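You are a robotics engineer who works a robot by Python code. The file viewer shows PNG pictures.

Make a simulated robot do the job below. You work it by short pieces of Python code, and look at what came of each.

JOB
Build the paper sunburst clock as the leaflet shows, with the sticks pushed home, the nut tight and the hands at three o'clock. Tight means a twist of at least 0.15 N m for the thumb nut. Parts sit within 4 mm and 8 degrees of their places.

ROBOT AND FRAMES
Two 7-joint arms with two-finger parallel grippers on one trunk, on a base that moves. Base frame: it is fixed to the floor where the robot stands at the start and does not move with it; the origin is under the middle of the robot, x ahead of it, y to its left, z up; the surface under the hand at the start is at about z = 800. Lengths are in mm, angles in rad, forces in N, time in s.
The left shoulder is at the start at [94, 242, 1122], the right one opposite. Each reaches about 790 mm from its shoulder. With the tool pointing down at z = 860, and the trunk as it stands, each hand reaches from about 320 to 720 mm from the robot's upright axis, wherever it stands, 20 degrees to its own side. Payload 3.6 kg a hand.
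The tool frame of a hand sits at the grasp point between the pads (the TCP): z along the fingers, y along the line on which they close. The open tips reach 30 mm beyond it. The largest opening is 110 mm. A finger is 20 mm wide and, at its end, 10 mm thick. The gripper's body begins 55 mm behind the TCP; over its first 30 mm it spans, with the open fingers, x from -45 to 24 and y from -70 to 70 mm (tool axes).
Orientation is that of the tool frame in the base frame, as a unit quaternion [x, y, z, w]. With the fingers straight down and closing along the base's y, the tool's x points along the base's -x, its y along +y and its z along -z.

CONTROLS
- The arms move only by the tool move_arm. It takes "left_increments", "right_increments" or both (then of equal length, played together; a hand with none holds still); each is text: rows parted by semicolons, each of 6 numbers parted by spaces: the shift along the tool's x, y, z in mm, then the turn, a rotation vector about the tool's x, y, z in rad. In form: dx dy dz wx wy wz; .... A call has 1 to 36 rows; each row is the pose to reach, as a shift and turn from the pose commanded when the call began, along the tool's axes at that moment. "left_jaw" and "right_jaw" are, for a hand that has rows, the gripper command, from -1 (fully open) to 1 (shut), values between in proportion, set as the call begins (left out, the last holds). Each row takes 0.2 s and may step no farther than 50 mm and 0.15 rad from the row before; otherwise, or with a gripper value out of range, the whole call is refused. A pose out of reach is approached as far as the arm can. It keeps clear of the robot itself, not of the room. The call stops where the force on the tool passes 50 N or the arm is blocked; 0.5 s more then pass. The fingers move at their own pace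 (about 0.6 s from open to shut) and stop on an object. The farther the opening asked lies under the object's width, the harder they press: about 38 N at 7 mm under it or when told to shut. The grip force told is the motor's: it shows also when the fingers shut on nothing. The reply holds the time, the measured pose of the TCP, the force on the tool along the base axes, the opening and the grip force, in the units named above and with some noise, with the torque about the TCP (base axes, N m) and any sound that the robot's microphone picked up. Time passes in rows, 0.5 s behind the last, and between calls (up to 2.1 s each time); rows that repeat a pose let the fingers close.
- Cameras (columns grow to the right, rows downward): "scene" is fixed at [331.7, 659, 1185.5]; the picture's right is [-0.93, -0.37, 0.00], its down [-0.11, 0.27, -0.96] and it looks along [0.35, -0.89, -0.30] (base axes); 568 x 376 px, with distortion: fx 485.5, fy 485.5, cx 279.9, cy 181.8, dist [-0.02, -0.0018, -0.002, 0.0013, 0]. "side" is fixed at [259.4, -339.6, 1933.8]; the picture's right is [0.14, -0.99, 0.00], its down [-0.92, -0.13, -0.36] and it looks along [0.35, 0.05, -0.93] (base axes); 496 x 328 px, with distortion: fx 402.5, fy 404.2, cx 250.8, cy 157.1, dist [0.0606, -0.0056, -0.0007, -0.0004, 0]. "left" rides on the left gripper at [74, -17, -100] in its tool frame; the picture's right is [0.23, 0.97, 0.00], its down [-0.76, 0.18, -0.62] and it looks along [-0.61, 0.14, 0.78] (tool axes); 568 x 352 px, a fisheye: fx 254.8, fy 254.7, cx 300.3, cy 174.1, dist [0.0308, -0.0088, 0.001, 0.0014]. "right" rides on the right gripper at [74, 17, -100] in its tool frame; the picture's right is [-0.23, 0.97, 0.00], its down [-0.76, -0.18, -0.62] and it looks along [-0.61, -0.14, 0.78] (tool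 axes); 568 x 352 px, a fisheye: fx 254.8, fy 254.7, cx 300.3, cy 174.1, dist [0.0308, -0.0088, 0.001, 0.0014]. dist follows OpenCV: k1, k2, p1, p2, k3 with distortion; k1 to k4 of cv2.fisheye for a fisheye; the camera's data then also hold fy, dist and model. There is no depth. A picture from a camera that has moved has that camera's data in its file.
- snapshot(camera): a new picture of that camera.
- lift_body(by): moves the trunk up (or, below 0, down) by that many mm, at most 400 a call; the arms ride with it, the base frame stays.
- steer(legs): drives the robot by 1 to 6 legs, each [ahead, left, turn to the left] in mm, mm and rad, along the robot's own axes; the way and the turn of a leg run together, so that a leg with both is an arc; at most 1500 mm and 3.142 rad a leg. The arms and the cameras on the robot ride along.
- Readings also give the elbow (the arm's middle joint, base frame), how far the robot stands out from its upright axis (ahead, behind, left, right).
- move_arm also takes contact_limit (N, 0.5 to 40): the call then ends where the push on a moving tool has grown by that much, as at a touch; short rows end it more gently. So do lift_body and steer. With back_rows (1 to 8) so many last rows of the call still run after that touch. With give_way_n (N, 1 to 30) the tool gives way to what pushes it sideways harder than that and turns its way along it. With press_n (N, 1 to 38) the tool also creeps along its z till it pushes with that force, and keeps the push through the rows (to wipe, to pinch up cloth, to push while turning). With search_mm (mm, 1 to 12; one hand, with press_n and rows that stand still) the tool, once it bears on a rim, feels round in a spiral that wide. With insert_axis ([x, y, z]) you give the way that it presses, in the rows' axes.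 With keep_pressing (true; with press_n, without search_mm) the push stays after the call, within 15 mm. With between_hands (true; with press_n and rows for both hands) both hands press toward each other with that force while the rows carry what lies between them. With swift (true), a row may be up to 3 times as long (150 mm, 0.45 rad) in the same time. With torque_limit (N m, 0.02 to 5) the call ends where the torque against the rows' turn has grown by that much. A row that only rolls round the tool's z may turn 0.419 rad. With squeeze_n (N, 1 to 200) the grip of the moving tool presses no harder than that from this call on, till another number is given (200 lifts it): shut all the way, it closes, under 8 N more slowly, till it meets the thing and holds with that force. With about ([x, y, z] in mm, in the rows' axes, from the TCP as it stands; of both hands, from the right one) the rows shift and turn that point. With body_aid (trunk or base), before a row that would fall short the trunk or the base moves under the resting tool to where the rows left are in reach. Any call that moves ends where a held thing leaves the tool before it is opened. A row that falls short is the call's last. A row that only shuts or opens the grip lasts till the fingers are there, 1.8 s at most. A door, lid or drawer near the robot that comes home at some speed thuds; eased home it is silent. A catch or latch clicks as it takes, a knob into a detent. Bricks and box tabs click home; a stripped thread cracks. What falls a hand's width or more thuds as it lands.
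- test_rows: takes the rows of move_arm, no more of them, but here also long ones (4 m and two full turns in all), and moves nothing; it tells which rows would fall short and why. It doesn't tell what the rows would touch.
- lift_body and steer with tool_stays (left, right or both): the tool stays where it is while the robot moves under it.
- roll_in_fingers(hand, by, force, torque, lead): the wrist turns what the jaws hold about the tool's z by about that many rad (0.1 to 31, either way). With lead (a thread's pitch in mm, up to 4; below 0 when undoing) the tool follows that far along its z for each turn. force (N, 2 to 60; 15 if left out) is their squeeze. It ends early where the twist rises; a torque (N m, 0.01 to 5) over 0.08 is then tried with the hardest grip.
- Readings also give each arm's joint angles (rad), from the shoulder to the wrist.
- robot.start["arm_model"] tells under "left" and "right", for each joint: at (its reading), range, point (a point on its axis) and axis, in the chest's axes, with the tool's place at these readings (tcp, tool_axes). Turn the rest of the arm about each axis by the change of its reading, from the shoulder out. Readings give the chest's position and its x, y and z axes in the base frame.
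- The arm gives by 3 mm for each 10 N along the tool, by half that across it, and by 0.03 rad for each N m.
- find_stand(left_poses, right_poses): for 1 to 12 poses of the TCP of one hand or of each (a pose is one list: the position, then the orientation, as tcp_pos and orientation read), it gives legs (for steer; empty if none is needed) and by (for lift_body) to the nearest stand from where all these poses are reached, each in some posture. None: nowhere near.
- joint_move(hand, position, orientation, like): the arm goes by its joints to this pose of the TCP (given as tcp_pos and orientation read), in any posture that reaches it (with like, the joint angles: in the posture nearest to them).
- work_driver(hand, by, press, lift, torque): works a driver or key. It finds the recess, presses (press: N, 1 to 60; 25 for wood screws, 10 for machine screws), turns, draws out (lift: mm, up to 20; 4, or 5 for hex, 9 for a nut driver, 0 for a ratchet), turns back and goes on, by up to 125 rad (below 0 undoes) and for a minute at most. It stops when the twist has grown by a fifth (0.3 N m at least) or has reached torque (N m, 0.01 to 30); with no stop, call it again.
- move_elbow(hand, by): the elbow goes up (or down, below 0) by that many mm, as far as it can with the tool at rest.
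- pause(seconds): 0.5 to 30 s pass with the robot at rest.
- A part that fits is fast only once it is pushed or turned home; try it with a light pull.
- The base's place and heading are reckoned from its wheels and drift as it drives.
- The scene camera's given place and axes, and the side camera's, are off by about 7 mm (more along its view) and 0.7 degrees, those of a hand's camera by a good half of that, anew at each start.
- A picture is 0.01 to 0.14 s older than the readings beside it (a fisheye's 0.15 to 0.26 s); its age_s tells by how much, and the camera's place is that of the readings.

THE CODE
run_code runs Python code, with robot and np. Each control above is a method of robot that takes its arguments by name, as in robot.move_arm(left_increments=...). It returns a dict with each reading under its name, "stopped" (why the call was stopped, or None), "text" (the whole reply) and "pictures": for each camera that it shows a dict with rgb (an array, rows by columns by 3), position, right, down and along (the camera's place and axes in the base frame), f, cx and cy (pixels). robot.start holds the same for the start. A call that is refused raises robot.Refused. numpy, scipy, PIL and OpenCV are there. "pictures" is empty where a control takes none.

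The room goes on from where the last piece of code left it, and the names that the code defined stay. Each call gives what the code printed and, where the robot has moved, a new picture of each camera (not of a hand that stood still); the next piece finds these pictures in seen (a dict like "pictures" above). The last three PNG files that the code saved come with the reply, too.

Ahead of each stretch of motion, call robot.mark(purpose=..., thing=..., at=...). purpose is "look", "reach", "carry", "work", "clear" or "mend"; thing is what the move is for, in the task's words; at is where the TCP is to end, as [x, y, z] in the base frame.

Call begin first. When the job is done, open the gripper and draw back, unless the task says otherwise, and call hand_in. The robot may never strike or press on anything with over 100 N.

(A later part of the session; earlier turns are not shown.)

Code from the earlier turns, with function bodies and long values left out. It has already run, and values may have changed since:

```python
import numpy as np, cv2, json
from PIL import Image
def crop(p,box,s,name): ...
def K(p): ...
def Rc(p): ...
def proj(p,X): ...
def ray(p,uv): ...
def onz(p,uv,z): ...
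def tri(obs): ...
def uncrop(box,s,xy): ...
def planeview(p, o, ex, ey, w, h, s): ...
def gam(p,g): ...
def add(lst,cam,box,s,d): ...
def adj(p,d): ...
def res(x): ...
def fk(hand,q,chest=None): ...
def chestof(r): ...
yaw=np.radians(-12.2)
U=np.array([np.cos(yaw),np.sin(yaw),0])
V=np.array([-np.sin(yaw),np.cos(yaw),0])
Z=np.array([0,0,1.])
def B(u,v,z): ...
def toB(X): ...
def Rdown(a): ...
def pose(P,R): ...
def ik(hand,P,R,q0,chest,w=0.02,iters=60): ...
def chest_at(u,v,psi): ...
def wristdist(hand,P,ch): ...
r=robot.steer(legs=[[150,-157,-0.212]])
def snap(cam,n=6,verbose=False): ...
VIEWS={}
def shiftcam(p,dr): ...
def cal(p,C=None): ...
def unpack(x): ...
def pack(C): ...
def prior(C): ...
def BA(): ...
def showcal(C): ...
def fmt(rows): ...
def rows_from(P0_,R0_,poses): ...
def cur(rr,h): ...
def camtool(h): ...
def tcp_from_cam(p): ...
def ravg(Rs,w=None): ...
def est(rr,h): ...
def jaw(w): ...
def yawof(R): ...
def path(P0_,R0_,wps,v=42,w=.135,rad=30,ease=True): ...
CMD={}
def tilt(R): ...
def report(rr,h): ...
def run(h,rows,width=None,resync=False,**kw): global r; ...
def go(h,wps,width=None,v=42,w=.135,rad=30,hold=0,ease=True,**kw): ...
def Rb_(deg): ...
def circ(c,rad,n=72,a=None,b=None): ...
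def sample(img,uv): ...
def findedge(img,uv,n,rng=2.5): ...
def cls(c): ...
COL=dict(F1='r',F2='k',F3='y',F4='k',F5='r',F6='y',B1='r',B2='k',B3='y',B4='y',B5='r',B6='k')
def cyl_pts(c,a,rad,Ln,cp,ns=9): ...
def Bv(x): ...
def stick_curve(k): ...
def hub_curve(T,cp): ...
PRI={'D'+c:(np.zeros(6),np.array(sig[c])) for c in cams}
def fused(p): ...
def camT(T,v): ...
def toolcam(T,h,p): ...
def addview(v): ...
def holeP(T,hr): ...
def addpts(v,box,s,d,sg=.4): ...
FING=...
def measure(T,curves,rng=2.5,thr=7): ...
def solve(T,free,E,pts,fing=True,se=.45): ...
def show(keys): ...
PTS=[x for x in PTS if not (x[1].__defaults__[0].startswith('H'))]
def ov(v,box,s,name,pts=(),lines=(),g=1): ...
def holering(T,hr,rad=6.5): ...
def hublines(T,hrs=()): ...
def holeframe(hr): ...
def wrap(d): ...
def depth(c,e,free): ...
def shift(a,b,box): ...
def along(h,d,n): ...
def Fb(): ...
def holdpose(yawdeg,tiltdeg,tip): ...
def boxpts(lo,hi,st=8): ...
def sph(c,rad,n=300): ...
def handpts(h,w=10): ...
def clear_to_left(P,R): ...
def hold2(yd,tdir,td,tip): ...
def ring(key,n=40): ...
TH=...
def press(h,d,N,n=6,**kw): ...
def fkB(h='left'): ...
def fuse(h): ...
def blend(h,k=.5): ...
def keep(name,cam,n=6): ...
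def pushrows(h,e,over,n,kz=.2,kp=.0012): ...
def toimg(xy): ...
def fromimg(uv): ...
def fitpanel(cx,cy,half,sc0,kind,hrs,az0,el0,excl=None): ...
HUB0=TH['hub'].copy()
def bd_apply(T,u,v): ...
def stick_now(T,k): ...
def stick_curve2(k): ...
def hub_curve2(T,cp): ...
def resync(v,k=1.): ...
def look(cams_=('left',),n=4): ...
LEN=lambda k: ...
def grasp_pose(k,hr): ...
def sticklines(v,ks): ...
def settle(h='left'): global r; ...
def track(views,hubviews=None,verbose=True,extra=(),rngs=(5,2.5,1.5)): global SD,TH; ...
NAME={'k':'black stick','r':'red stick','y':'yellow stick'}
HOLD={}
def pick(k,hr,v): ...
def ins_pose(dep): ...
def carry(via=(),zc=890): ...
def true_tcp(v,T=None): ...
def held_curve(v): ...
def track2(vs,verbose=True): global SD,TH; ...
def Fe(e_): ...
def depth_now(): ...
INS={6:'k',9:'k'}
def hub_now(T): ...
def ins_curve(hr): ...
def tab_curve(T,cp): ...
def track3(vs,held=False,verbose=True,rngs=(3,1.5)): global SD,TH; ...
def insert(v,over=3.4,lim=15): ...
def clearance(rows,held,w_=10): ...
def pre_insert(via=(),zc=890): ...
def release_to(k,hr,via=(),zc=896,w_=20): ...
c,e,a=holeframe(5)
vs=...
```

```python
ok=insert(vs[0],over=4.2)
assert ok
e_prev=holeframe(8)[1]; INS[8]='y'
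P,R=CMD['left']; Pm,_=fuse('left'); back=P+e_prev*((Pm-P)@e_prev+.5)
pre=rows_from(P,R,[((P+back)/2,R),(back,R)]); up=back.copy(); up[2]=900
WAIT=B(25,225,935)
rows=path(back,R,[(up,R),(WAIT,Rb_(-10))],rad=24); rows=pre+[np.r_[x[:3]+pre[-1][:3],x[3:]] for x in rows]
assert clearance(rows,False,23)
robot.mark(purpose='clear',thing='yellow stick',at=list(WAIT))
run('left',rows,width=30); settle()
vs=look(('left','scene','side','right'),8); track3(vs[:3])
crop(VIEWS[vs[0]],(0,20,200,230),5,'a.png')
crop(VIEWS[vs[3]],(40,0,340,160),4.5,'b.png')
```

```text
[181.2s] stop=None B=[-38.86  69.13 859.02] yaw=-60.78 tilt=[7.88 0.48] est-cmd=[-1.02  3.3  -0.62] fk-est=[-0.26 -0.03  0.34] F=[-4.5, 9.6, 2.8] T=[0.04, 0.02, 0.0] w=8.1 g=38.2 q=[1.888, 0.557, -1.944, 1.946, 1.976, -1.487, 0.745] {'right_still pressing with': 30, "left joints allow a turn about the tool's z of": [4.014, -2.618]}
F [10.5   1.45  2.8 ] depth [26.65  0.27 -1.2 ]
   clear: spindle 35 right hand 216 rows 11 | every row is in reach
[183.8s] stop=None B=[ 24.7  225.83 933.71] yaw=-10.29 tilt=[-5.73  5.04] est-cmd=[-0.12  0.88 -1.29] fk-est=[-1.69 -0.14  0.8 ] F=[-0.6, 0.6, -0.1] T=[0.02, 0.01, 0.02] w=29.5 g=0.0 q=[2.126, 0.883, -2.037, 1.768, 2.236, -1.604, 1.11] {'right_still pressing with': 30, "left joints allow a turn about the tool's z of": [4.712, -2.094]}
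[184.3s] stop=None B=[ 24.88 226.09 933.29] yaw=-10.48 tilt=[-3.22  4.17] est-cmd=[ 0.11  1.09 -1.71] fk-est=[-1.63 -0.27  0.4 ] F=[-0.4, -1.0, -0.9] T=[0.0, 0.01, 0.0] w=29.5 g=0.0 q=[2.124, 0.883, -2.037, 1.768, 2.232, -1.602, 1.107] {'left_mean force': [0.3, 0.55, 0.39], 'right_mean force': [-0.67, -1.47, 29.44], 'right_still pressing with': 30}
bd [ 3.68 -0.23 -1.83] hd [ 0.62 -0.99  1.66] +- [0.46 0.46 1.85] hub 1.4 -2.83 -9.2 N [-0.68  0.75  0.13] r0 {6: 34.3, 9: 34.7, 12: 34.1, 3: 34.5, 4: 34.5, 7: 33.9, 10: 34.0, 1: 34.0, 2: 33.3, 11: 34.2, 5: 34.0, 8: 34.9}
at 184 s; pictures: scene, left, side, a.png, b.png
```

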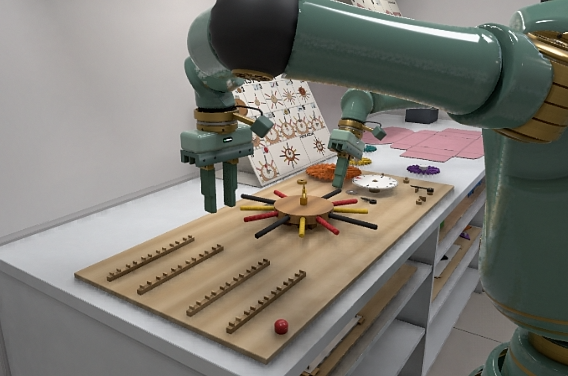

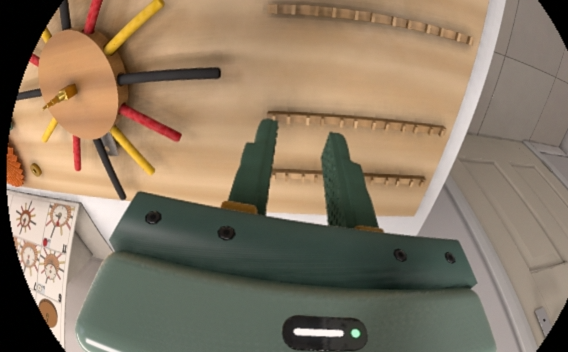

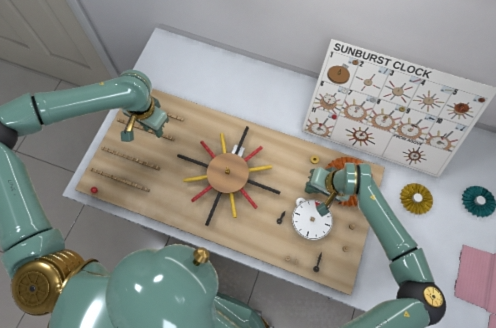

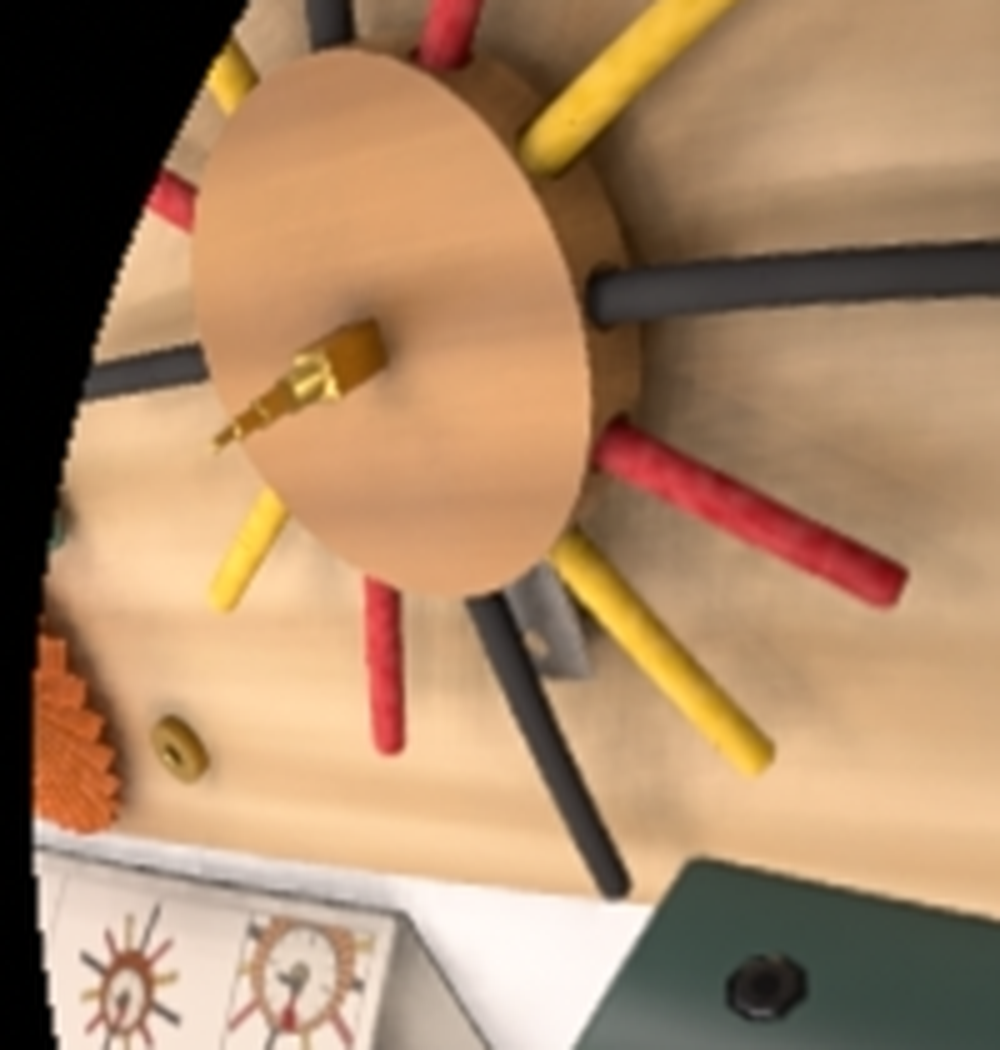

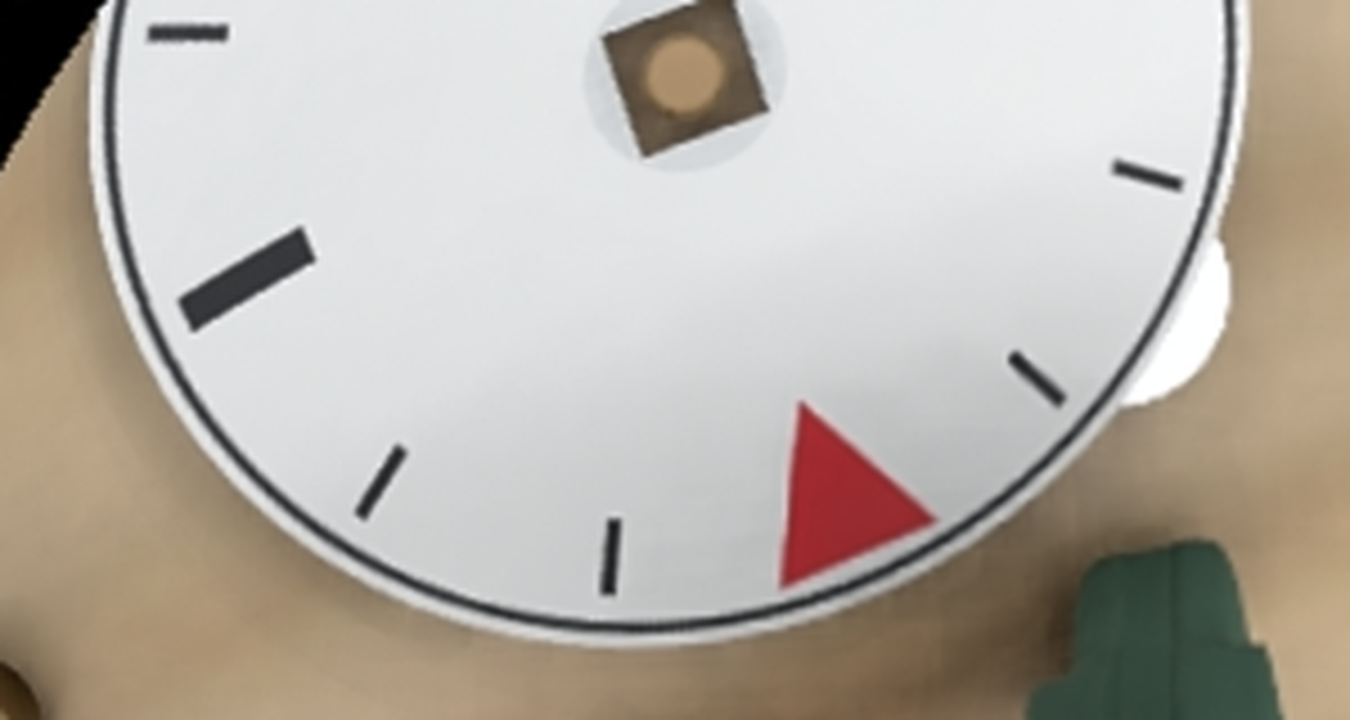

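```python
Pm,Rm=cur(r,'right'); CMD['right']=(Pm-Z*7,Rm)
def bd_pt(u,v,z): u,v=bd_apply(TH,u,v); return B(u,v,z)
FANP=bd_pt(102.9,-334.2,831); print(toB(FANP))
robot.mark(purpose='reach',thing='paper fan',at=list(FANP+Z*21))
up=Pm.copy(); up[2]=885
rows=path(*CMD['right'],[(up,Rm),(FANP+Z*85,Rb_(0)),(FANP+Z*65,Rb_(0))],rad=25)
print(robot.test_rows(right_increments=fmt(rows))['text'][:200])
run('right',rows[:3]); 
rows=path(*CMD['right'],[(FANP+Z*85,Rb_(0)),(FANP+Z*65,Rb_(0))],rad=25)
run('right',rows,width=52); settle('right')
vf=look(('right','scene','side','left'),8)
crop(VIEWS[vf[0]],(190,40,410,215),5.5,'a.png')
```

```text
[ 105.97 -334.62  831.  ]
every row is in reach
[186.1s] stop=None B=[  69.8  -284.96  891.4 ] yaw=0.22 tilt=[223.2  -42.37] est-cmd=[-1.48  1.28 -8.03] fk-est=[-0.06  0.13 -1.44] F=[-0.1, 0.1, 0.6] T=[0.04, -0.04, 0.01] w=0.0 g=29.1 q=[1.63, 0.799, -1.494, 1.545, -2.004, 1.665, -2.922] {"right joints allow a turn about the tool's z of": [6.283, 0.0]}
[188.0s] stop=None B=[ 105.07 -334.14  885.77] yaw=0.12 tilt=[-4.01  6.99] est-cmd=[ -0.78   0.66 -10.23] fk-est=[ 0.14  1.19 -0.49] F=[-0.8, -0.3, -0.4] T=[0.0, -0.02, -0.01] w=52.1 g=0.1 q=[1.859, 0.691, -1.859, 1.344, -1.944, 1.628, -3.002] {"right joints allow a turn about the tool's z of": [6.283, 0.0]}
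[188.5s] stop=None B=[ 105.16 -334.02  885.88] yaw=0.12 tilt=[-4.07  6.88] est-cmd=[ -0.67   0.76 -10.12] fk-est=[ 0.03  1.09 -0.6 ] F=[-0.5, 0.0, 0.1] T=[-0.02, 0.01, -0.01] w=52.1 g=0.1 q=[1.859, 0.691, -1.859, 1.344, -1.944, 1.628, -3.002] {'left_mean force': [-0.2, -0.31, 0.07], 'right_mean force': [-0.13, 0.21, 0.31]}
at 189 s; pictures: scene, right, side, a.png
```

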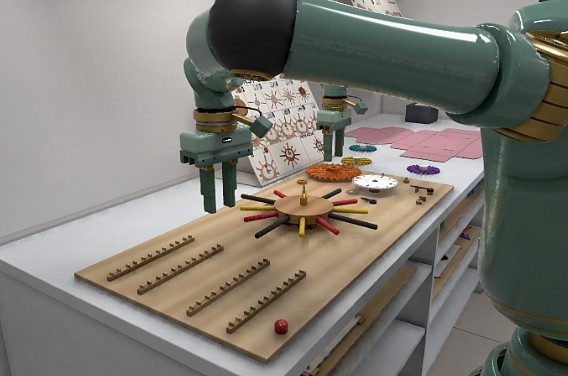

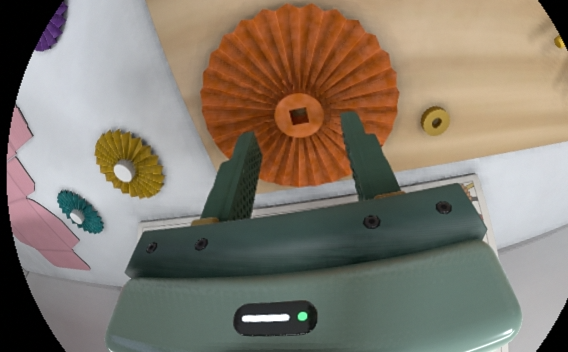

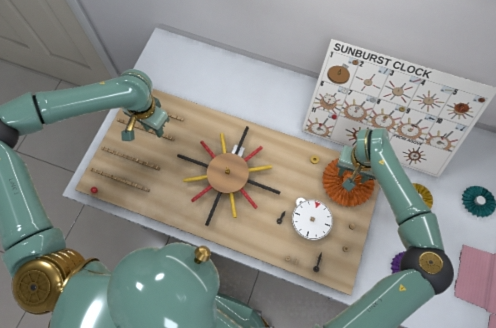

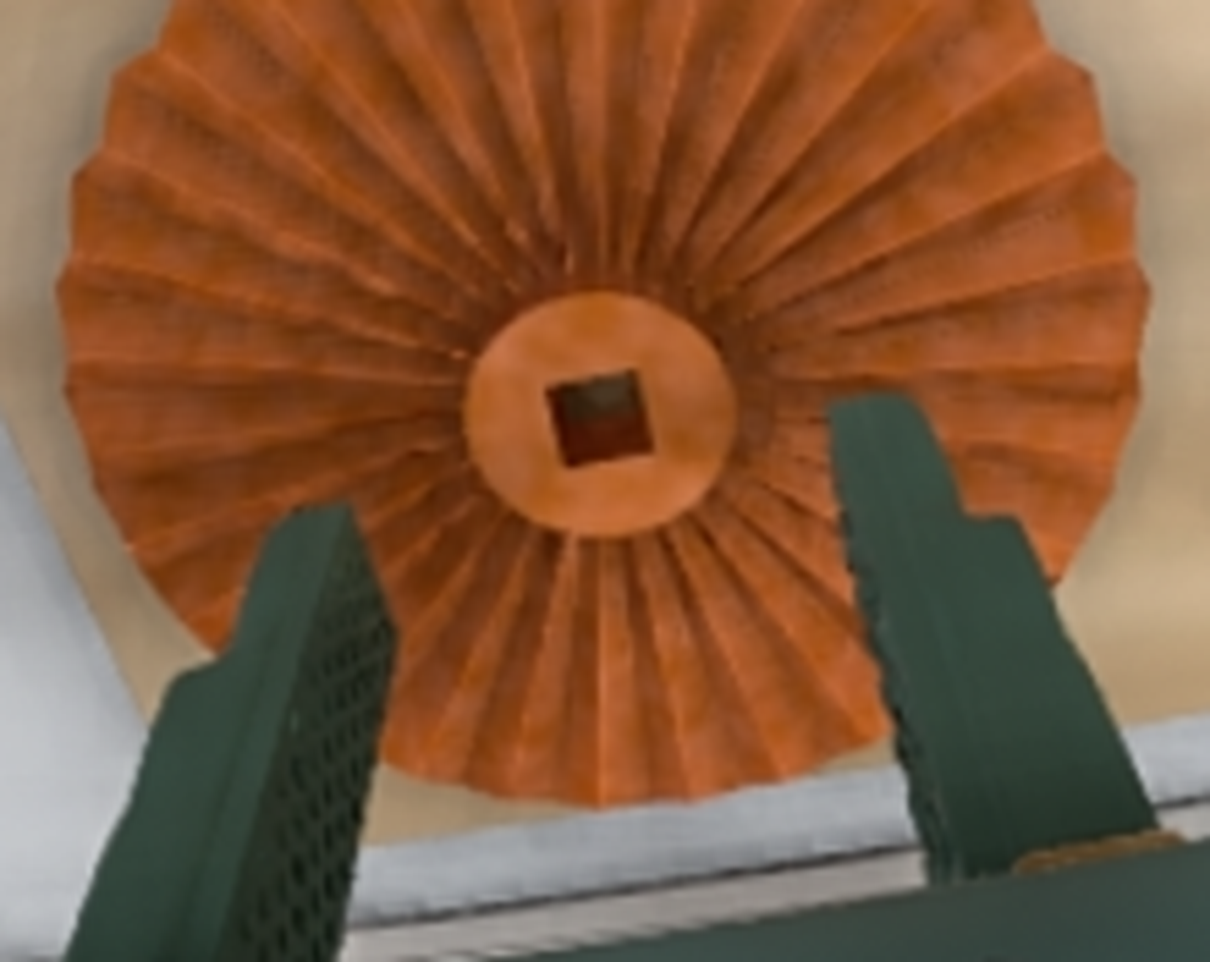

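```python
LV=[v for v in VIEWS if v.startswith('left') and int(v[4:])>=31]
print(LV,vs,vf)
def vis(v,X):
    q=camT(TH,v); uv=proj(q,X)[0]; 
    if not(15<uv[0]<553 and 10<uv[1]<200): return None
    if cls(sample(q['rgb'],uv[None]))[0]=='g': return None
    return uv.round().astype(int).tolist(),int(np.linalg.norm(q['position']-X))
PARTS=dict(dial=bd_pt(-43.3,-268,833.5),washer=bd_pt(-3,-224.5,812),nut=bd_pt(135,-224,816),hour=bd_pt(-76,-185,814),minute=bd_pt(-164,-318.7,821),cap=bd_pt(-174,341.6,816))
for n,X in PARTS.items(): print(n,{v:vis(v,X) for v in LV+[vs[3],vf[0]] if vis(v,X)})
```

```text
['left31', 'left32', 'left33', 'left34', 'left35', 'left36', 'left37', 'left38', 'left39', 'left40', 'left41', 'left42', 'left43', 'left44', 'left45', 'left46', 'left47', 'left48', 'left49', 'left50', 'left51', 'left52', 'left53', 'left54', 'left55', 'left56', 'left57', 'left58', 'left59', 'left60', 'left61', 'left62', 'left63'] ['left62', 'scene62', 'side62', 'right62'] ['right63', 'scene63', 'side63', 'left63']
dial {'left58': ([21, 38], 234), 'right62': ([192, 22], 112)}
washer {'left49': ([67, 85], 240), 'left52': ([158, 183], 236), 'left58': ([65, 97], 245), 'right62': ([291, 68], 146)}
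nut {'left33': ([41, 87], 262), 'left34': ([50, 123], 272), 'left40': ([517, 191], 299), 'left58': ([54, 191], 349), 'left62': ([35, 171], 534), 'left63': ([34, 171], 532), 'right63': ([436, 125], 226)}
hour {'left37': ([194, 182], 214), 'left52': ([101, 105], 219), 'left58': ([126, 46], 185)}
minute {'left52': ([22, 157], 350)}
cap {'left38': ([494, 63], 224), 'left39': ([524, 77], 200), 'left56': ([433, 30], 188), 'left57': ([457, 38], 158)}
at 189 s; pictures: none, as the robot has not moved
```

```python
def tile(items,s=8,half=24,name='a.png',cols=4,g=.8,lines=None):
    ims=[]
    for v,X in items:
        u=proj(camT(TH,v),X)[0].round().astype(int); box=(u[0]-half,u[1]-half,u[0]+half,u[1]+half)
        im=ov(v,box,s,None,g=g,lines=lines(v) if lines else ()); cv2.putText(im,f'{v} {box[:2][0]},{box[1]}',(4,16),0,.5,(255,0,0),1); ims.append(im)
    while len(ims)%cols: ims.append(ims[0]*0)
    Image.fromarray(np.vstack([np.hstack(ims[i:i+cols]) for i in range(0,len(ims),cols)])).save(name)
tile([('left49',PARTS['washer']),('left52',PARTS['washer']),('left58',PARTS['washer']),('right63',PARTS['nut']),('left33',PARTS['nut']),('left37',PARTS['hour']+U*12),('left52',PARTS['hour']+U*12),('left58',PARTS['hour']+U*12),('left38',PARTS['cap']),('left39',PARTS['cap']),('left56',PARTS['cap']),('left57',PARTS['cap'])],s=7,half=26)
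q=camT(TH,'right62')
pts={'c1':(603,35),'c2':(645,158),'c3':(769,110),'peg':(685,73),'tri':(801,401),'t1':(781,589),'t2':(938,521),'ringb':(640,628),'edgeb':(640,647),'ringl':(111,100),'edgel':(90,100),'ringr':(1231,30),'edger':(1250,30)}
W={k:toB(onz(q,uncrop((40,0),4.5,xy),833.5)) for k,xy in pts.items()}
cen=(W['c1']+W['c3'])/2
for k in W: print(k,W[k],np.linalg.norm(W[k]-cen).round(2),np.degrees(np.arctan2(*(W[k]-cen)[1::-1])).round(1))
crop(gam(VIEWS['scene63'],.8),(290,158,440,212),9,'b.png')
```

```text
c1 [ -48.66 -273.05  833.5 ] 8.44 -135.9
c2 [ -36.52 -273.23  833.5 ] 8.58 -44.9
c3 [ -36.53 -261.3   833.5 ] 8.44 44.1
peg [ -42.55 -267.35  833.5 ] 0.18 -74.9
tri [  -9.03 -267.7   833.5 ] 33.56 -0.9
t1 [   8.38 -276.77  833.5 ] 51.87 -10.7
t2 [   8.51 -259.01  833.5 ] 51.76 9.1
ringb [   5.64 -291.6   833.5 ] 54.07 -26.9
edgeb [   7.52 -292.52  833.5 ] 56.16 -26.8
ringl [ -64.67 -316.28  833.5 ] 53.84 -114.2
edgel [ -65.83 -318.17  833.5 ] 56.04 -114.5
ringr [ -31.64 -214.6   833.5 ] 53.7 78.2
edger [ -31.23 -212.44  833.5 ] 55.9 78.3
at 189 s; pictures: a.png, b.png
```

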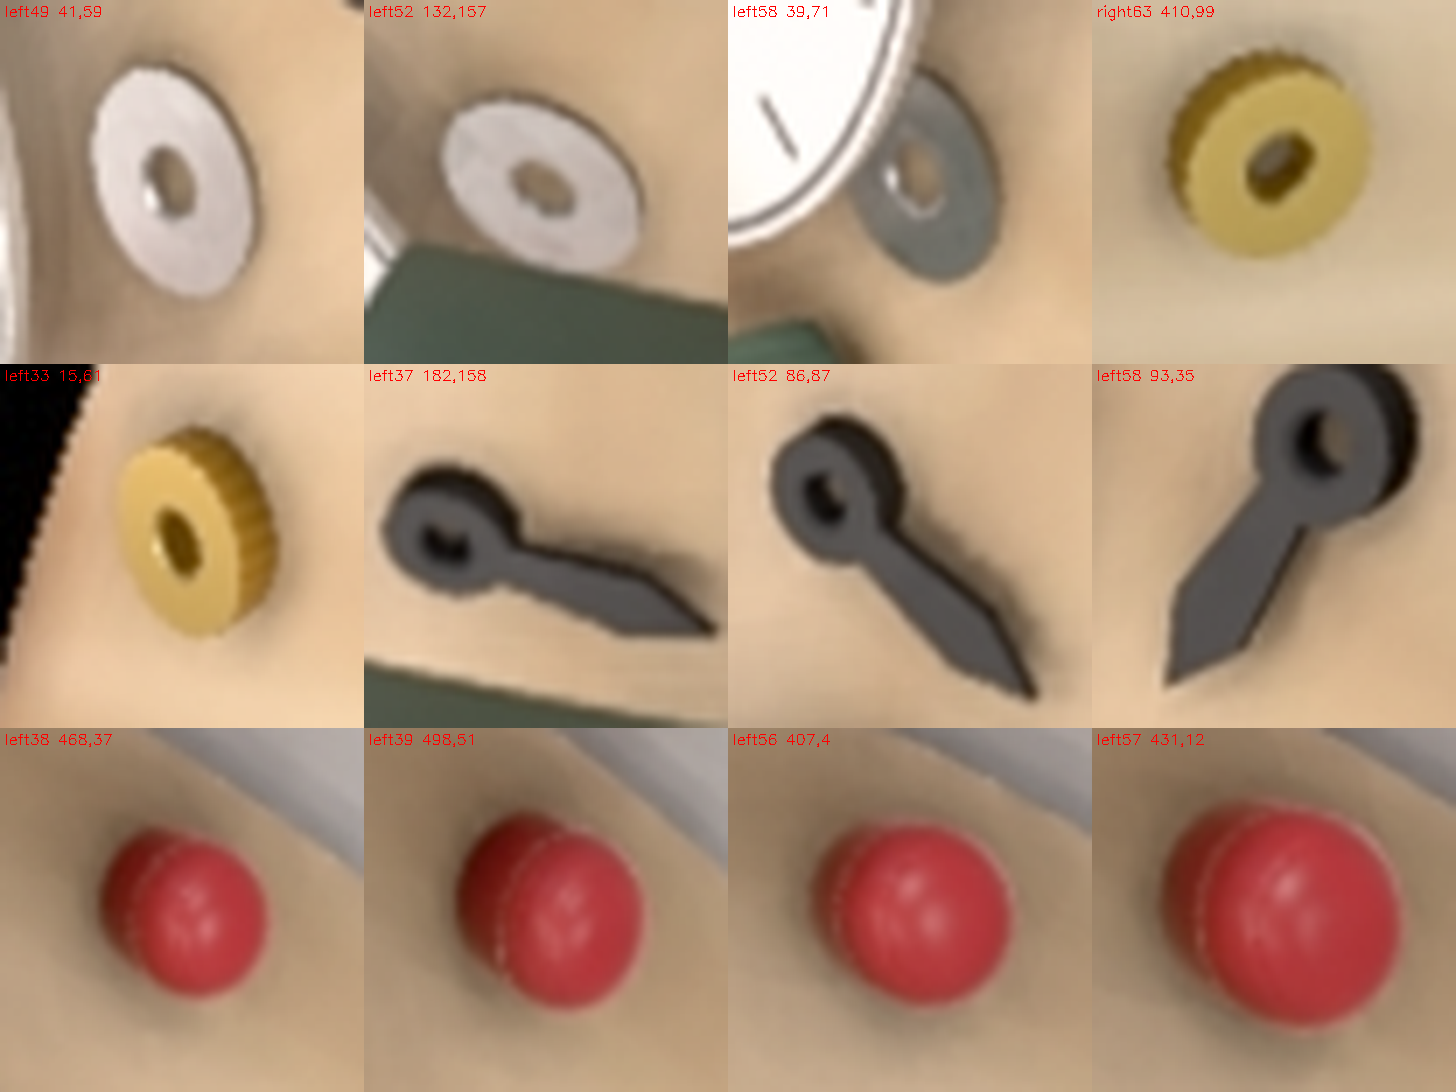

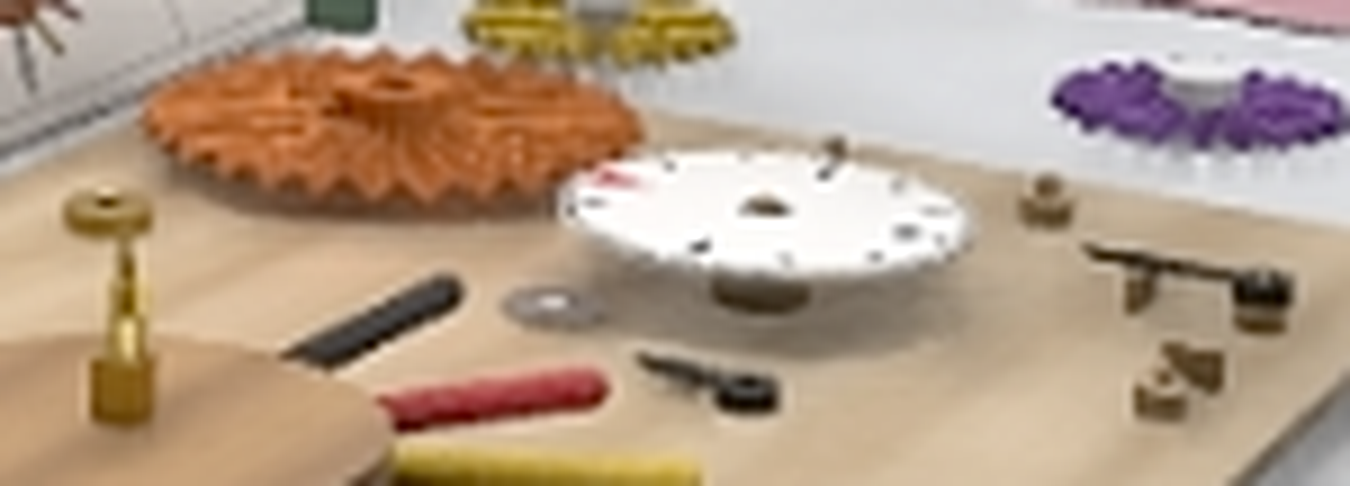

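```python
def nowP(T,k):
    b=toB(T['p'+k]); u,v=bd_apply(T,b[0],b[1]); return B(u,v,b[2])
PT2=[]
def addnow(v,box,s,d,sg=.35):
    for k,xy in d.items(): PT2.append((v,(lambda T,k=k:nowP(T,k)),uncrop(box,s,xy),sg))
addnow('left49',(41,59),7,dict(washer=(168,182))); addnow('left52',(132,157),7,dict(washer=(179,188))); addnow('left58',(39,71),7,dict(washer=(187,174)))
addnow('right63',(410,99),7,dict(nut=(188,167))); addnow('left33',(15,61),7,dict(nut=(178,179)))
addnow('left37',(182,158),7,dict(hour=(82,181),hourtip=(354,269))); addnow('left52',(86,87),7,dict(hour=(96,133),hourtip=(308,338))); addnow('left58',(93,35),7,dict(hour=(231,79),hourtip=(75,326)))
addnow('scene63',(290,158),9,dict(washer=(553,302),nut=(108,204),hour=(748,383),hourtip=(638,356),dial=(765,207),fan=(398,82),minhub=(1263,280),mintip=(1084,248)))
addnow('right62',(40,0),4.5,dict(dial=(686,72))); addnow('right63',(190,40),5.5,dict(fan=(600,419)))
FING+=[('right',52.1,(1,1),uncrop((190,40),5.5,(829,401))),('right',52.1,(1,-1),uncrop((190,40),5.5,(352,501))),('right',52.1,(-1,-1),uncrop((190,40),5.5,(397,632)))]
TH['dialR']=np.array([56.]); TH['bossR']=np.array([17.]); TH['washR']=np.array([13.]); TH['nutR']=np.array([12.])
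def ringnow(k,rk,n=48,dz=0):
    def f(T,cp):
        t=np.linspace(0,2*np.pi,n,endpoint=False)[:,None]; o=np.cos(t)*U+np.sin(t)*V
        return nowP(T,k)+Z*dz+T[rk][0]*o,o
    f.ring=True; return f
TH['bd']=np.array([3.45,-.8,-.0032]); TH['hd']=np.array([.6,-.4,.003]); PRI['bd']=(TH['bd'].copy(),np.array([.3,.3,.001])); PRI['hd']=(TH['hd'].copy(),np.array([.5,.5,.003]))
PT0=[x for x in PTS if x[1].__defaults__[0] in('washer','nut','hour','hourtip','dial','fan','minhub','mintip','peg1','peg2','hpeg','cNR','cFR')]
RC=[('right1',hub_curve_old:=(lambda T,cp:hub_curve({'hub':HUB0},cp)),'w'),('right0',hub_curve_old,'w')]; hub_curve_old.ring=True
RC+=[('right62',hub_curve2,'w'),('scene62',hub_curve2,'w'),('side62',hub_curve2,'w'),('left62',hub_curve2,'w')]+[(v,ins_curve(hr),INS[hr]) for hr in INS for v in('right62','scene62','side62','left62')]
RC+=[('right63',ringnow('fan','bossR',24),None)]+[(v,ringnow('washer','washR',20),None) for v in('left49','left52')]
for v in['left49','left52','left58','left33','left37']:
    PRI['N'+v]=(TH['N'+v].copy(),np.array([.3]*3+[.001]*3))
free=['bd','hd','Dright','fing','bossR','washR']+['p'+k for k in('washer','nut','hour','hourtip','dial','fan','minhub','mintip','peg1','peg2','hpeg','cNR','cFR')]+['N'+v for v in('right0','right1','right62','right63','left62','left49','left52','left58','left33','left37')]
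for it,rng in enumerate((None,3,1.5)):
    E=measure(TH,RC,rng) if rng else []
    TH,SD,rs=solve(TH,free,E,PT0+PT2)
show(['Dright','fing','bossR','washR','Nright0','Nright1','Nright62','Nright63','Nleft62']); print(TH['bd']*[1,1,1000],TH['hd']*[1,1,1000],hub_now(TH))
for k in('washer','nut','hour','hourtip','dial','fan','minhub','mintip'): print(k,toB(nowP(TH,k)),SD['p'+k])
q=camT(TH,'right62'); zc=nowP(TH,'dial')[2]
W={k:toB(onz(q,uncrop((40,0),4.5,xy),zc)) for k,xy in pts.items()}; cen=(W['c1']+W['c3'])/2
print({k:float(np.linalg.norm(W[k]-cen).round(2)) for k in W})
q=camT(TH,'right63'); zc=nowP(TH,'fan')[2]
C4=np.array([toB(onz(q,uncrop((190,40),5.5,xy),zc)) for xy in[(543,385),(638,368),(655,452),(566,469)]]); print(C4,C4.mean(0))
for i in range(4): d=C4[(i+1)%4]-C4[i]; print(np.linalg.norm(d).round(2),np.degrees(np.arctan2(d[1],d[0])).round(1))
print(toB(true_tcp('right63')[0]))
```

```text
Dright [-0.12  2.49 -6.25  1.5  -6.65  7.7 ] +- [0.21 0.25 0.33 1.22 1.02 0.87]
fing [ 9.3  30.02  0.72] +- [0.09 0.18 0.09]
bossR [16.98] +- [0.12]
washR [13.99] +- [0.09]
Nright0 [ 0.11 -0.13 -0.14 -0.26 -0.03  0.5 ] +- [0.4  0.4  0.4  0.94 0.89 0.94]
Nright1 [ 0.21 -0.11  0.48  0.29  0.87 -0.18] +- [0.37 0.4  0.4  0.97 0.89 0.9 ]
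Nright62 [-0.84  0.99  0.16  0.61 -0.97  0.68] +- [0.25 0.27 0.34 1.   0.93 0.9 ]
Nright63 [-0.18  0.72  0.2   0.78  0.27 -0.22] +- [0.39 0.35 0.47 1.14 1.15 1.17]
Nleft62 [-0.66  0.8   0.17  0.9   0.25  2.56] +- [0.23 0.28 0.28 0.95 0.86 0.77]
[ 3.64 -0.77 -3.1 ] [ 0.64 -0.44  2.39] (np.float64(1.3747123995095034), np.float64(-2.8167274327385146), np.float64(-0.009790911975020128))
washer [  -0.71 -226.14  812.35] [0.25 0.47 0.41]
nut [ 137.08 -224.9   816.28] [0.36 0.42 0.4 ]
hour [ -73.26 -185.25  815.11] [0.24 0.31 0.36]
hourtip [ -39.81 -191.66  814.96] [0.25 0.33 0.37]
dial [ -41.23 -269.03  835.05] [0.28 0.32 0.55]
fan [ 103.91 -334.49  832.43] [0.47 0.48 0.73]
minhub [-161.55 -318.64  821.94] [0.36 0.6  0.71]
mintip [-113.46 -319.06  822.38] [0.4  0.57 0.71]
{'c1': 8.3, 'c2': 8.43, 'c3': 8.3, 'peg': 0.18, 'tri': 32.99, 't1': 50.99, 't2': 50.9, 'ringb': 53.14, 'edgeb': 55.19, 'ringl': 52.84, 'edgel': 55.0, 'ringr': 52.84, 'edger': 55.01}
[[  97.73 -340.25  832.43]
 [  98.   -328.31  832.43]
 [ 109.84 -328.58  832.43]
 [ 109.82 -340.19  832.43]] [ 103.85 -334.33  832.43]
11.95 88.7
11.84 -1.3
11.6 -90.1
12.09 -179.7
[ 105.79 -334.04  886.02]
at 189 s; pictures: none, as the robot has not moved
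```

```python
TH['hub']=np.array([*hub_now(TH)[:2],HUB0[2],HUB0[3],HUB0[4],hub_now(TH)[2]])
CMD['right']=true_tcp('right63')
FC=nowP(TH,'fan'); G=FC+Z*23.3
robot.mark(purpose='reach',thing='paper fan',at=list(G))
go('right',[(G,Rb_(-10))],v=20)
run('right',[np.zeros(6)],width=0,squeeze_n=15)
settle('right')
vg=look(('right',),6)
crop(VIEWS[vg[0]],(220,80,380,200),6,'a.png')
```

```text
[189.6s] stop=None B=[ 102.26 -333.73  857.13] yaw=-9.83 tilt=[-0.09  4.18] est-cmd=[-1.45  1.09  1.41] fk-est=[ 0.18 -0.32 -1.24] F=[-0.6, 0.4, -0.5] T=[-0.02, -0.03, 0.04] w=52.1 g=0.1 q=[1.789, 0.695, -1.84, 1.339, -1.965, 1.573, -2.801] {"right joints allow a turn about the tool's z of": [6.109, -0.175]}
[190.9s] stop=None B=[ 103.1  -334.54  857.7 ] yaw=-10.02 tilt=[0.7  6.13] est-cmd=[-0.8   0.12  1.97] fk-est=[-0.35  0.79 -1.9 ] F=[-0.4, -0.1, 0.0] T=[-0.01, -0.03, 0.04] w=32.6 g=13.4 q=[1.789, 0.691, -1.841, 1.332, -1.962, 1.578, -2.806] {'left_mean force': [0.04, -0.13, -0.09], 'right_mean force': [0.34, 0.17, 0.26], "right joints allow a turn about the tool's z of": [6.109, -0.175]}
[191.4s] stop=None B=[ 103.05 -334.33  857.54] yaw=-9.96 tilt=[0.72 6.27] est-cmd=[-0.81  0.33  1.81] fk-est=[ 0.07  0.57 -1.74] F=[-0.5, -0.4, -0.1] T=[0.01, -0.01, -0.01] w=32.6 g=14.3 q=[1.789, 0.691, -1.841, 1.332, -1.962, 1.576, -2.806] {'left_mean force': [0.51, 0.02, -0.08], 'right_mean force': [0.15, 0.14, -0.15]}
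at 191 s; pictures: scene, right, side, a.png
```

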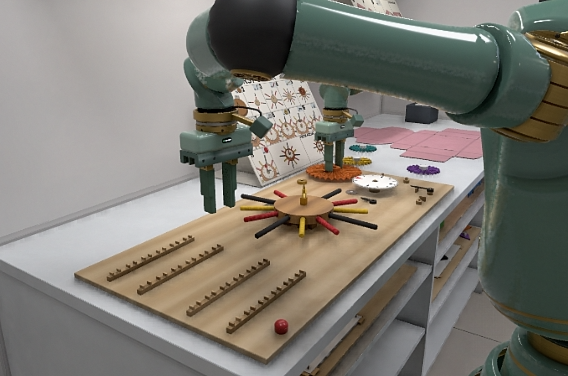

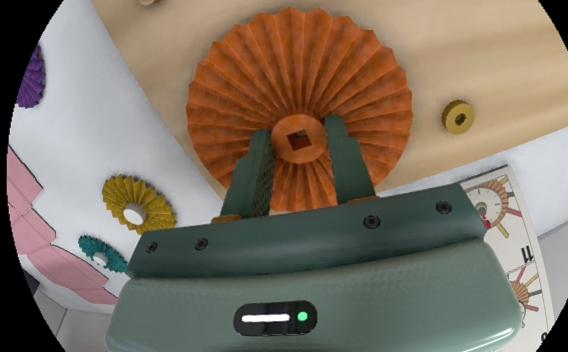

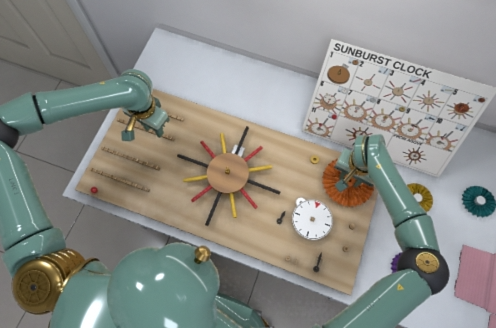

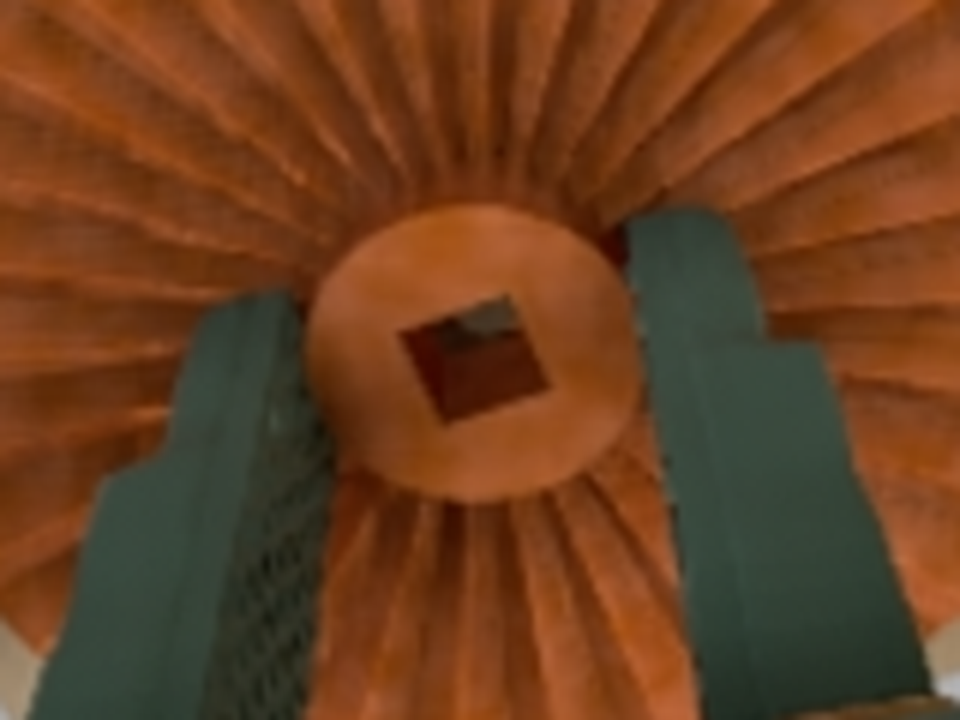

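```python
def intool(v,uv,z):
    p=VIEWS[v]; return onz(toolcam(TH,p['cam'],p),uv,z)
Pt,Rt=true_tcp(vg[0]); zt=Pt[2]-FC[2]; print(zt)
def square(v,box,s,cs,z):
    C=np.array([intool(v,uncrop(box,s,xy),z) for xy in cs]); d=np.roll(C,-1,0)-C
    an=np.angle(np.exp(4j*np.arctan2(d[:,1],d[:,0])).sum())/4
    return C.mean(0),np.degrees(an),np.linalg.norm(d,axis=1)
FH,FA,sd_=square(vg[0],(220,80),6,[(400,331),(509,294),(552,388),(445,425)],zt); print(FH,FA,sd_)
resync(vg[0],.8)
def hubc(z): return B(TH['hub'][0],TH['hub'][1],z)
# the square's edges lie at FA in tool axes; tool z is down, so they lie at (yaw - FA) in the board's axes
YF=np.degrees(TH['hub'][5])+FA; print('yaw',YF)
P,R=CMD['right']; Rn=Rb_(YF); T1=hubc(918)-Rn@FH
robot.mark(purpose='carry',thing='paper fan',at=list(hubc(860)-Rn@FH))
rows=path(P,R,[(P+Z*75,R),(T1+Z*8-V*110+U*35,Rn),(T1,Rn)],rad=40,v=38)
print(robot.test_rows(right_increments=fmt(rows))['text'][:200])
run('right',rows); settle('right')
vh=look(('right','scene','side','left'),6)
crop(VIEWS[vh[0]],(220,80,380,200),6,'a.png')
ov(vh[1],(255,140,355,225),10,'b.png',lines=[np.array([hubc(845),hubc(930)])])
ov(vh[3],(0,20,130,190),6,'c.png',lines=[np.array([hubc(845),hubc(930)])])
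```

```text
24.53158002880639
[-0.25 -0.13 24.53] -9.137345782548238 [11.44 11.62 11.72 11.89]
yaw -9.698323716300989
every row is in reach
[194.6s] stop=None B=[  2.54  -2.44 941.98] yaw=-10.06 tilt=[-0.11  3.44] est-cmd=[ 1.4  -0.09 -0.55] fk-est=[-0.9   1.25 -1.58] F=[0.2, 0.5, -0.3] T=[0.04, -0.01, 0.03] w=32.6 g=13.9 q=[1.897, 0.024, -1.691, 1.4, -1.986, 1.782, -2.161] {"right joints allow a turn about the tool's z of": [5.585, -0.873]}
[195.1s] stop=None B=[  2.55  -2.5  942.19] yaw=-10.06 tilt=[-0.24  3.44] est-cmd=[ 1.4  -0.15 -0.35] fk-est=[-0.8   1.48 -1.  ] F=[0.2, -0.1, -0.6] T=[0.0, 0.0, -0.01] w=32.6 g=14.3 q=[1.899, 0.024, -1.691, 1.4, -1.984, 1.782, -2.161] {'left_mean force': [-0.08, -0.44, 0.03], 'right_mean force': [0.0, 0.04, 0.04]}
at 195 s; pictures: scene, right, side, a.png, b.png, c.png
```

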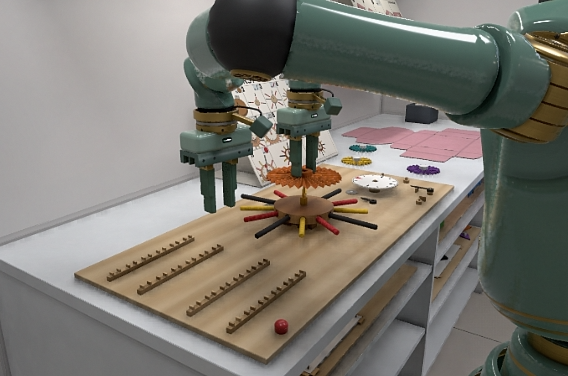

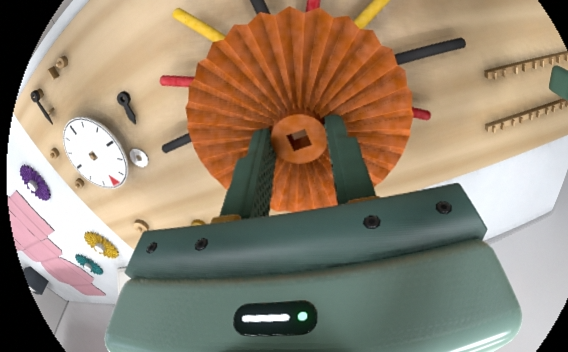

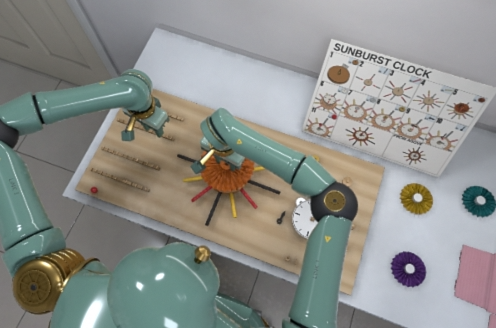

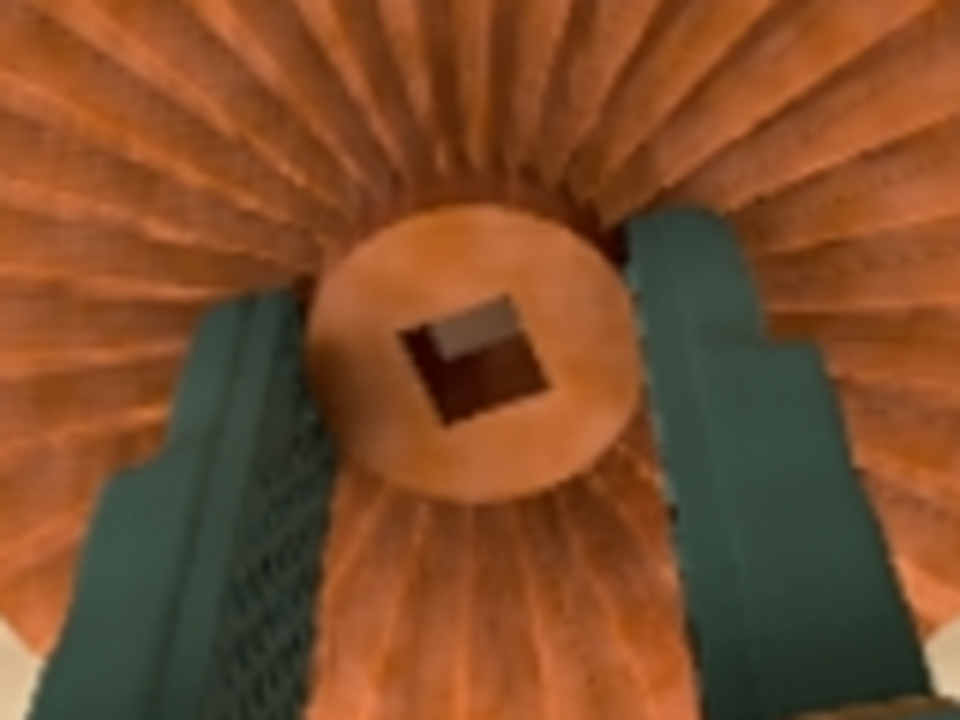

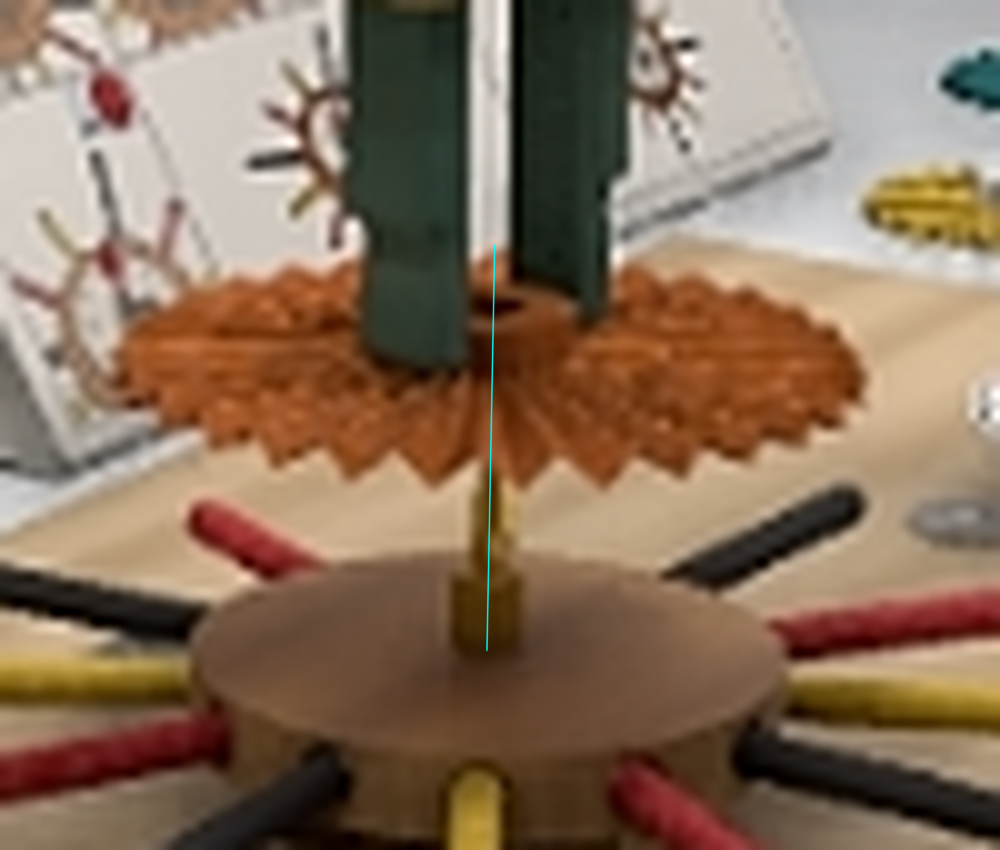

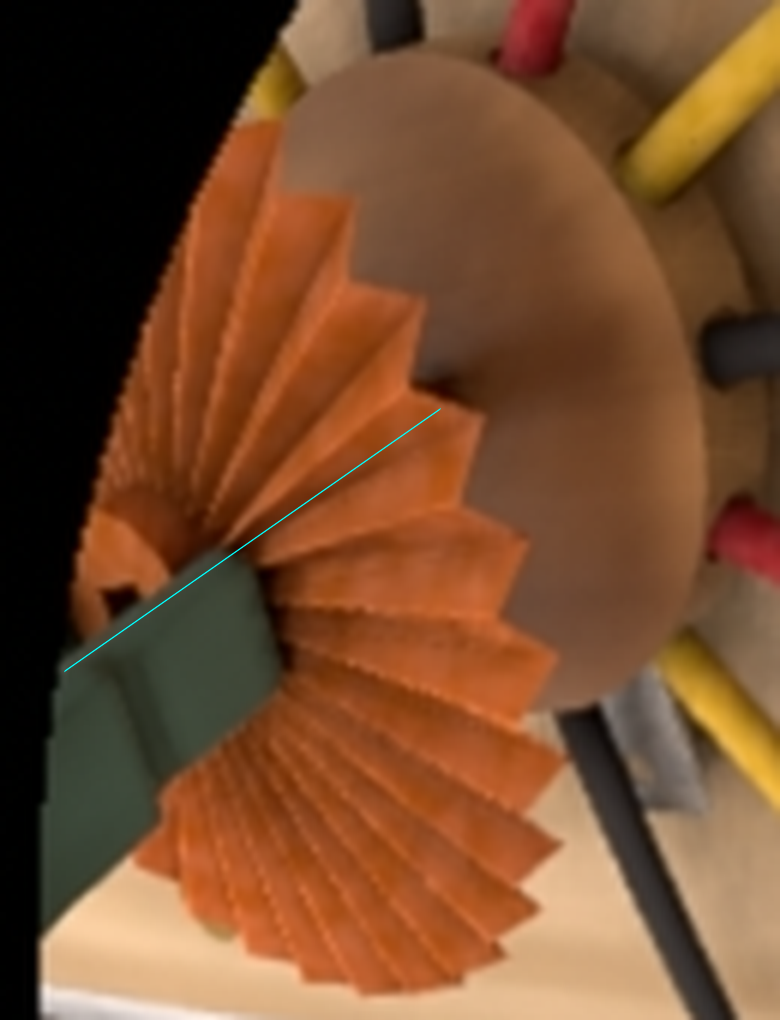

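```python
SFIX={hr:TH[f'S{hr}'].copy() for hr in INS}
def locate(v,others=(),rngs=(3,1.5),hub=False,verbose=True,extra=()):
    """pose of a hand picture against the sticks; the hub's own play from the fixed cameras"""
    global TH,SD
    PRI['N'+v]=(np.zeros(6),np.array([.8]*3+[.0015]*3)); PRI['hd']=(TH['hd'].copy(),np.array([.4,.4,.004]))
    for hr in INS: PRI[f'S{hr}']=(np.r_[34.3,SFIX[hr][1:]],np.array([.4,.003,.003]))
    cv_=[(w_,ins_curve(hr),col) for w_ in [v]+list(others) for hr,col in INS.items()]+([(w_,hub_curve2,'w') for w_ in [v]+list(others)] if hub else [])+list(extra)
    for rng in rngs:
        E=measure(TH,[x for x in cv_ if x[0]==v],rng)+measure(TH,[x for x in cv_ if x[0]!=v],1.5)
        TH,SD,rs=solve(TH,['hd','N'+v]+[f'S{hr}' for hr in INS],E,[],fing=False,se=.45*max(1,rng/2))
    u,w_,an=hub_now(TH); TH['hub']=np.array([u,w_,HUB0[2],HUB0[3],HUB0[4],an])
    P,R=true_tcp(v)
    if verbose: print('hub',u.round(2),w_.round(2),(an*1000).round(1),'N',TH['N'+v][:3],'+-',SD['N'+v][:3],'tcp',toB(P),'yaw %.2f'%np.degrees(yawof(R)-yaw),'tilt',tilt(R)*1000,'n',sum(len(x[2]) for x in E if x[0]==v))
    return P,R
P,R=locate(vh[0],vh[1:3]); print('hole off axis',toB(P+R@FH)[:2]-TH['hub'][:2])
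CMD['right']=(P,R); Rn=Rb_(np.degrees(TH['hub'][5])+FA)
ps=[(hubc(z)-Rn@FH,Rn) for z in [914,909,904,899,894,889,884,880,877,874.5,872,869,865,861,858,856,854]]
run('right',rows_from(P,R,ps),contact_limit=3)
print('boss top z',fuse('right')[0][2]-FH[2])
```

```text
hub 1.42 -2.65 -8.5 N [ 0.2   0.08 -0.57] +- [0.32 0.3  0.32] tcp [  2.06  -1.64 942.36] yaw -9.88 tilt [-0.61  3.69] n 72
hole off axis [0.78 0.8 ]
[198.1s] stop=stopped in row 12 (right hand): the force on the tool changed by as much as was asked; the commanded pose now lies on the row's line, as far along as the tool got B=[  0.88  -3.36 899.71] yaw=-9.55 tilt=[ 1.29 -3.64] est-cmd=[0. 0. 0.] fk-est=[ 0.43  0.8  -1.21] F=[-0.6, 0.4, -0.4] T=[-0.02, 0.01, 0.01] w=32.6 g=14.0 q=[1.822, 0.026, -1.73, 1.408, -2.025, 1.703, -2.121] {"right joints allow a turn about the tool's z of": [5.411, -0.873], 'stopped in row 12 (right hand)': "the force on the tool changed by as much as was asked; the commanded pose now lies on the row's line, as far along as the tool got"}
boss top z 874.7791437207609
at 198 s; pictures: scene, right, side
```

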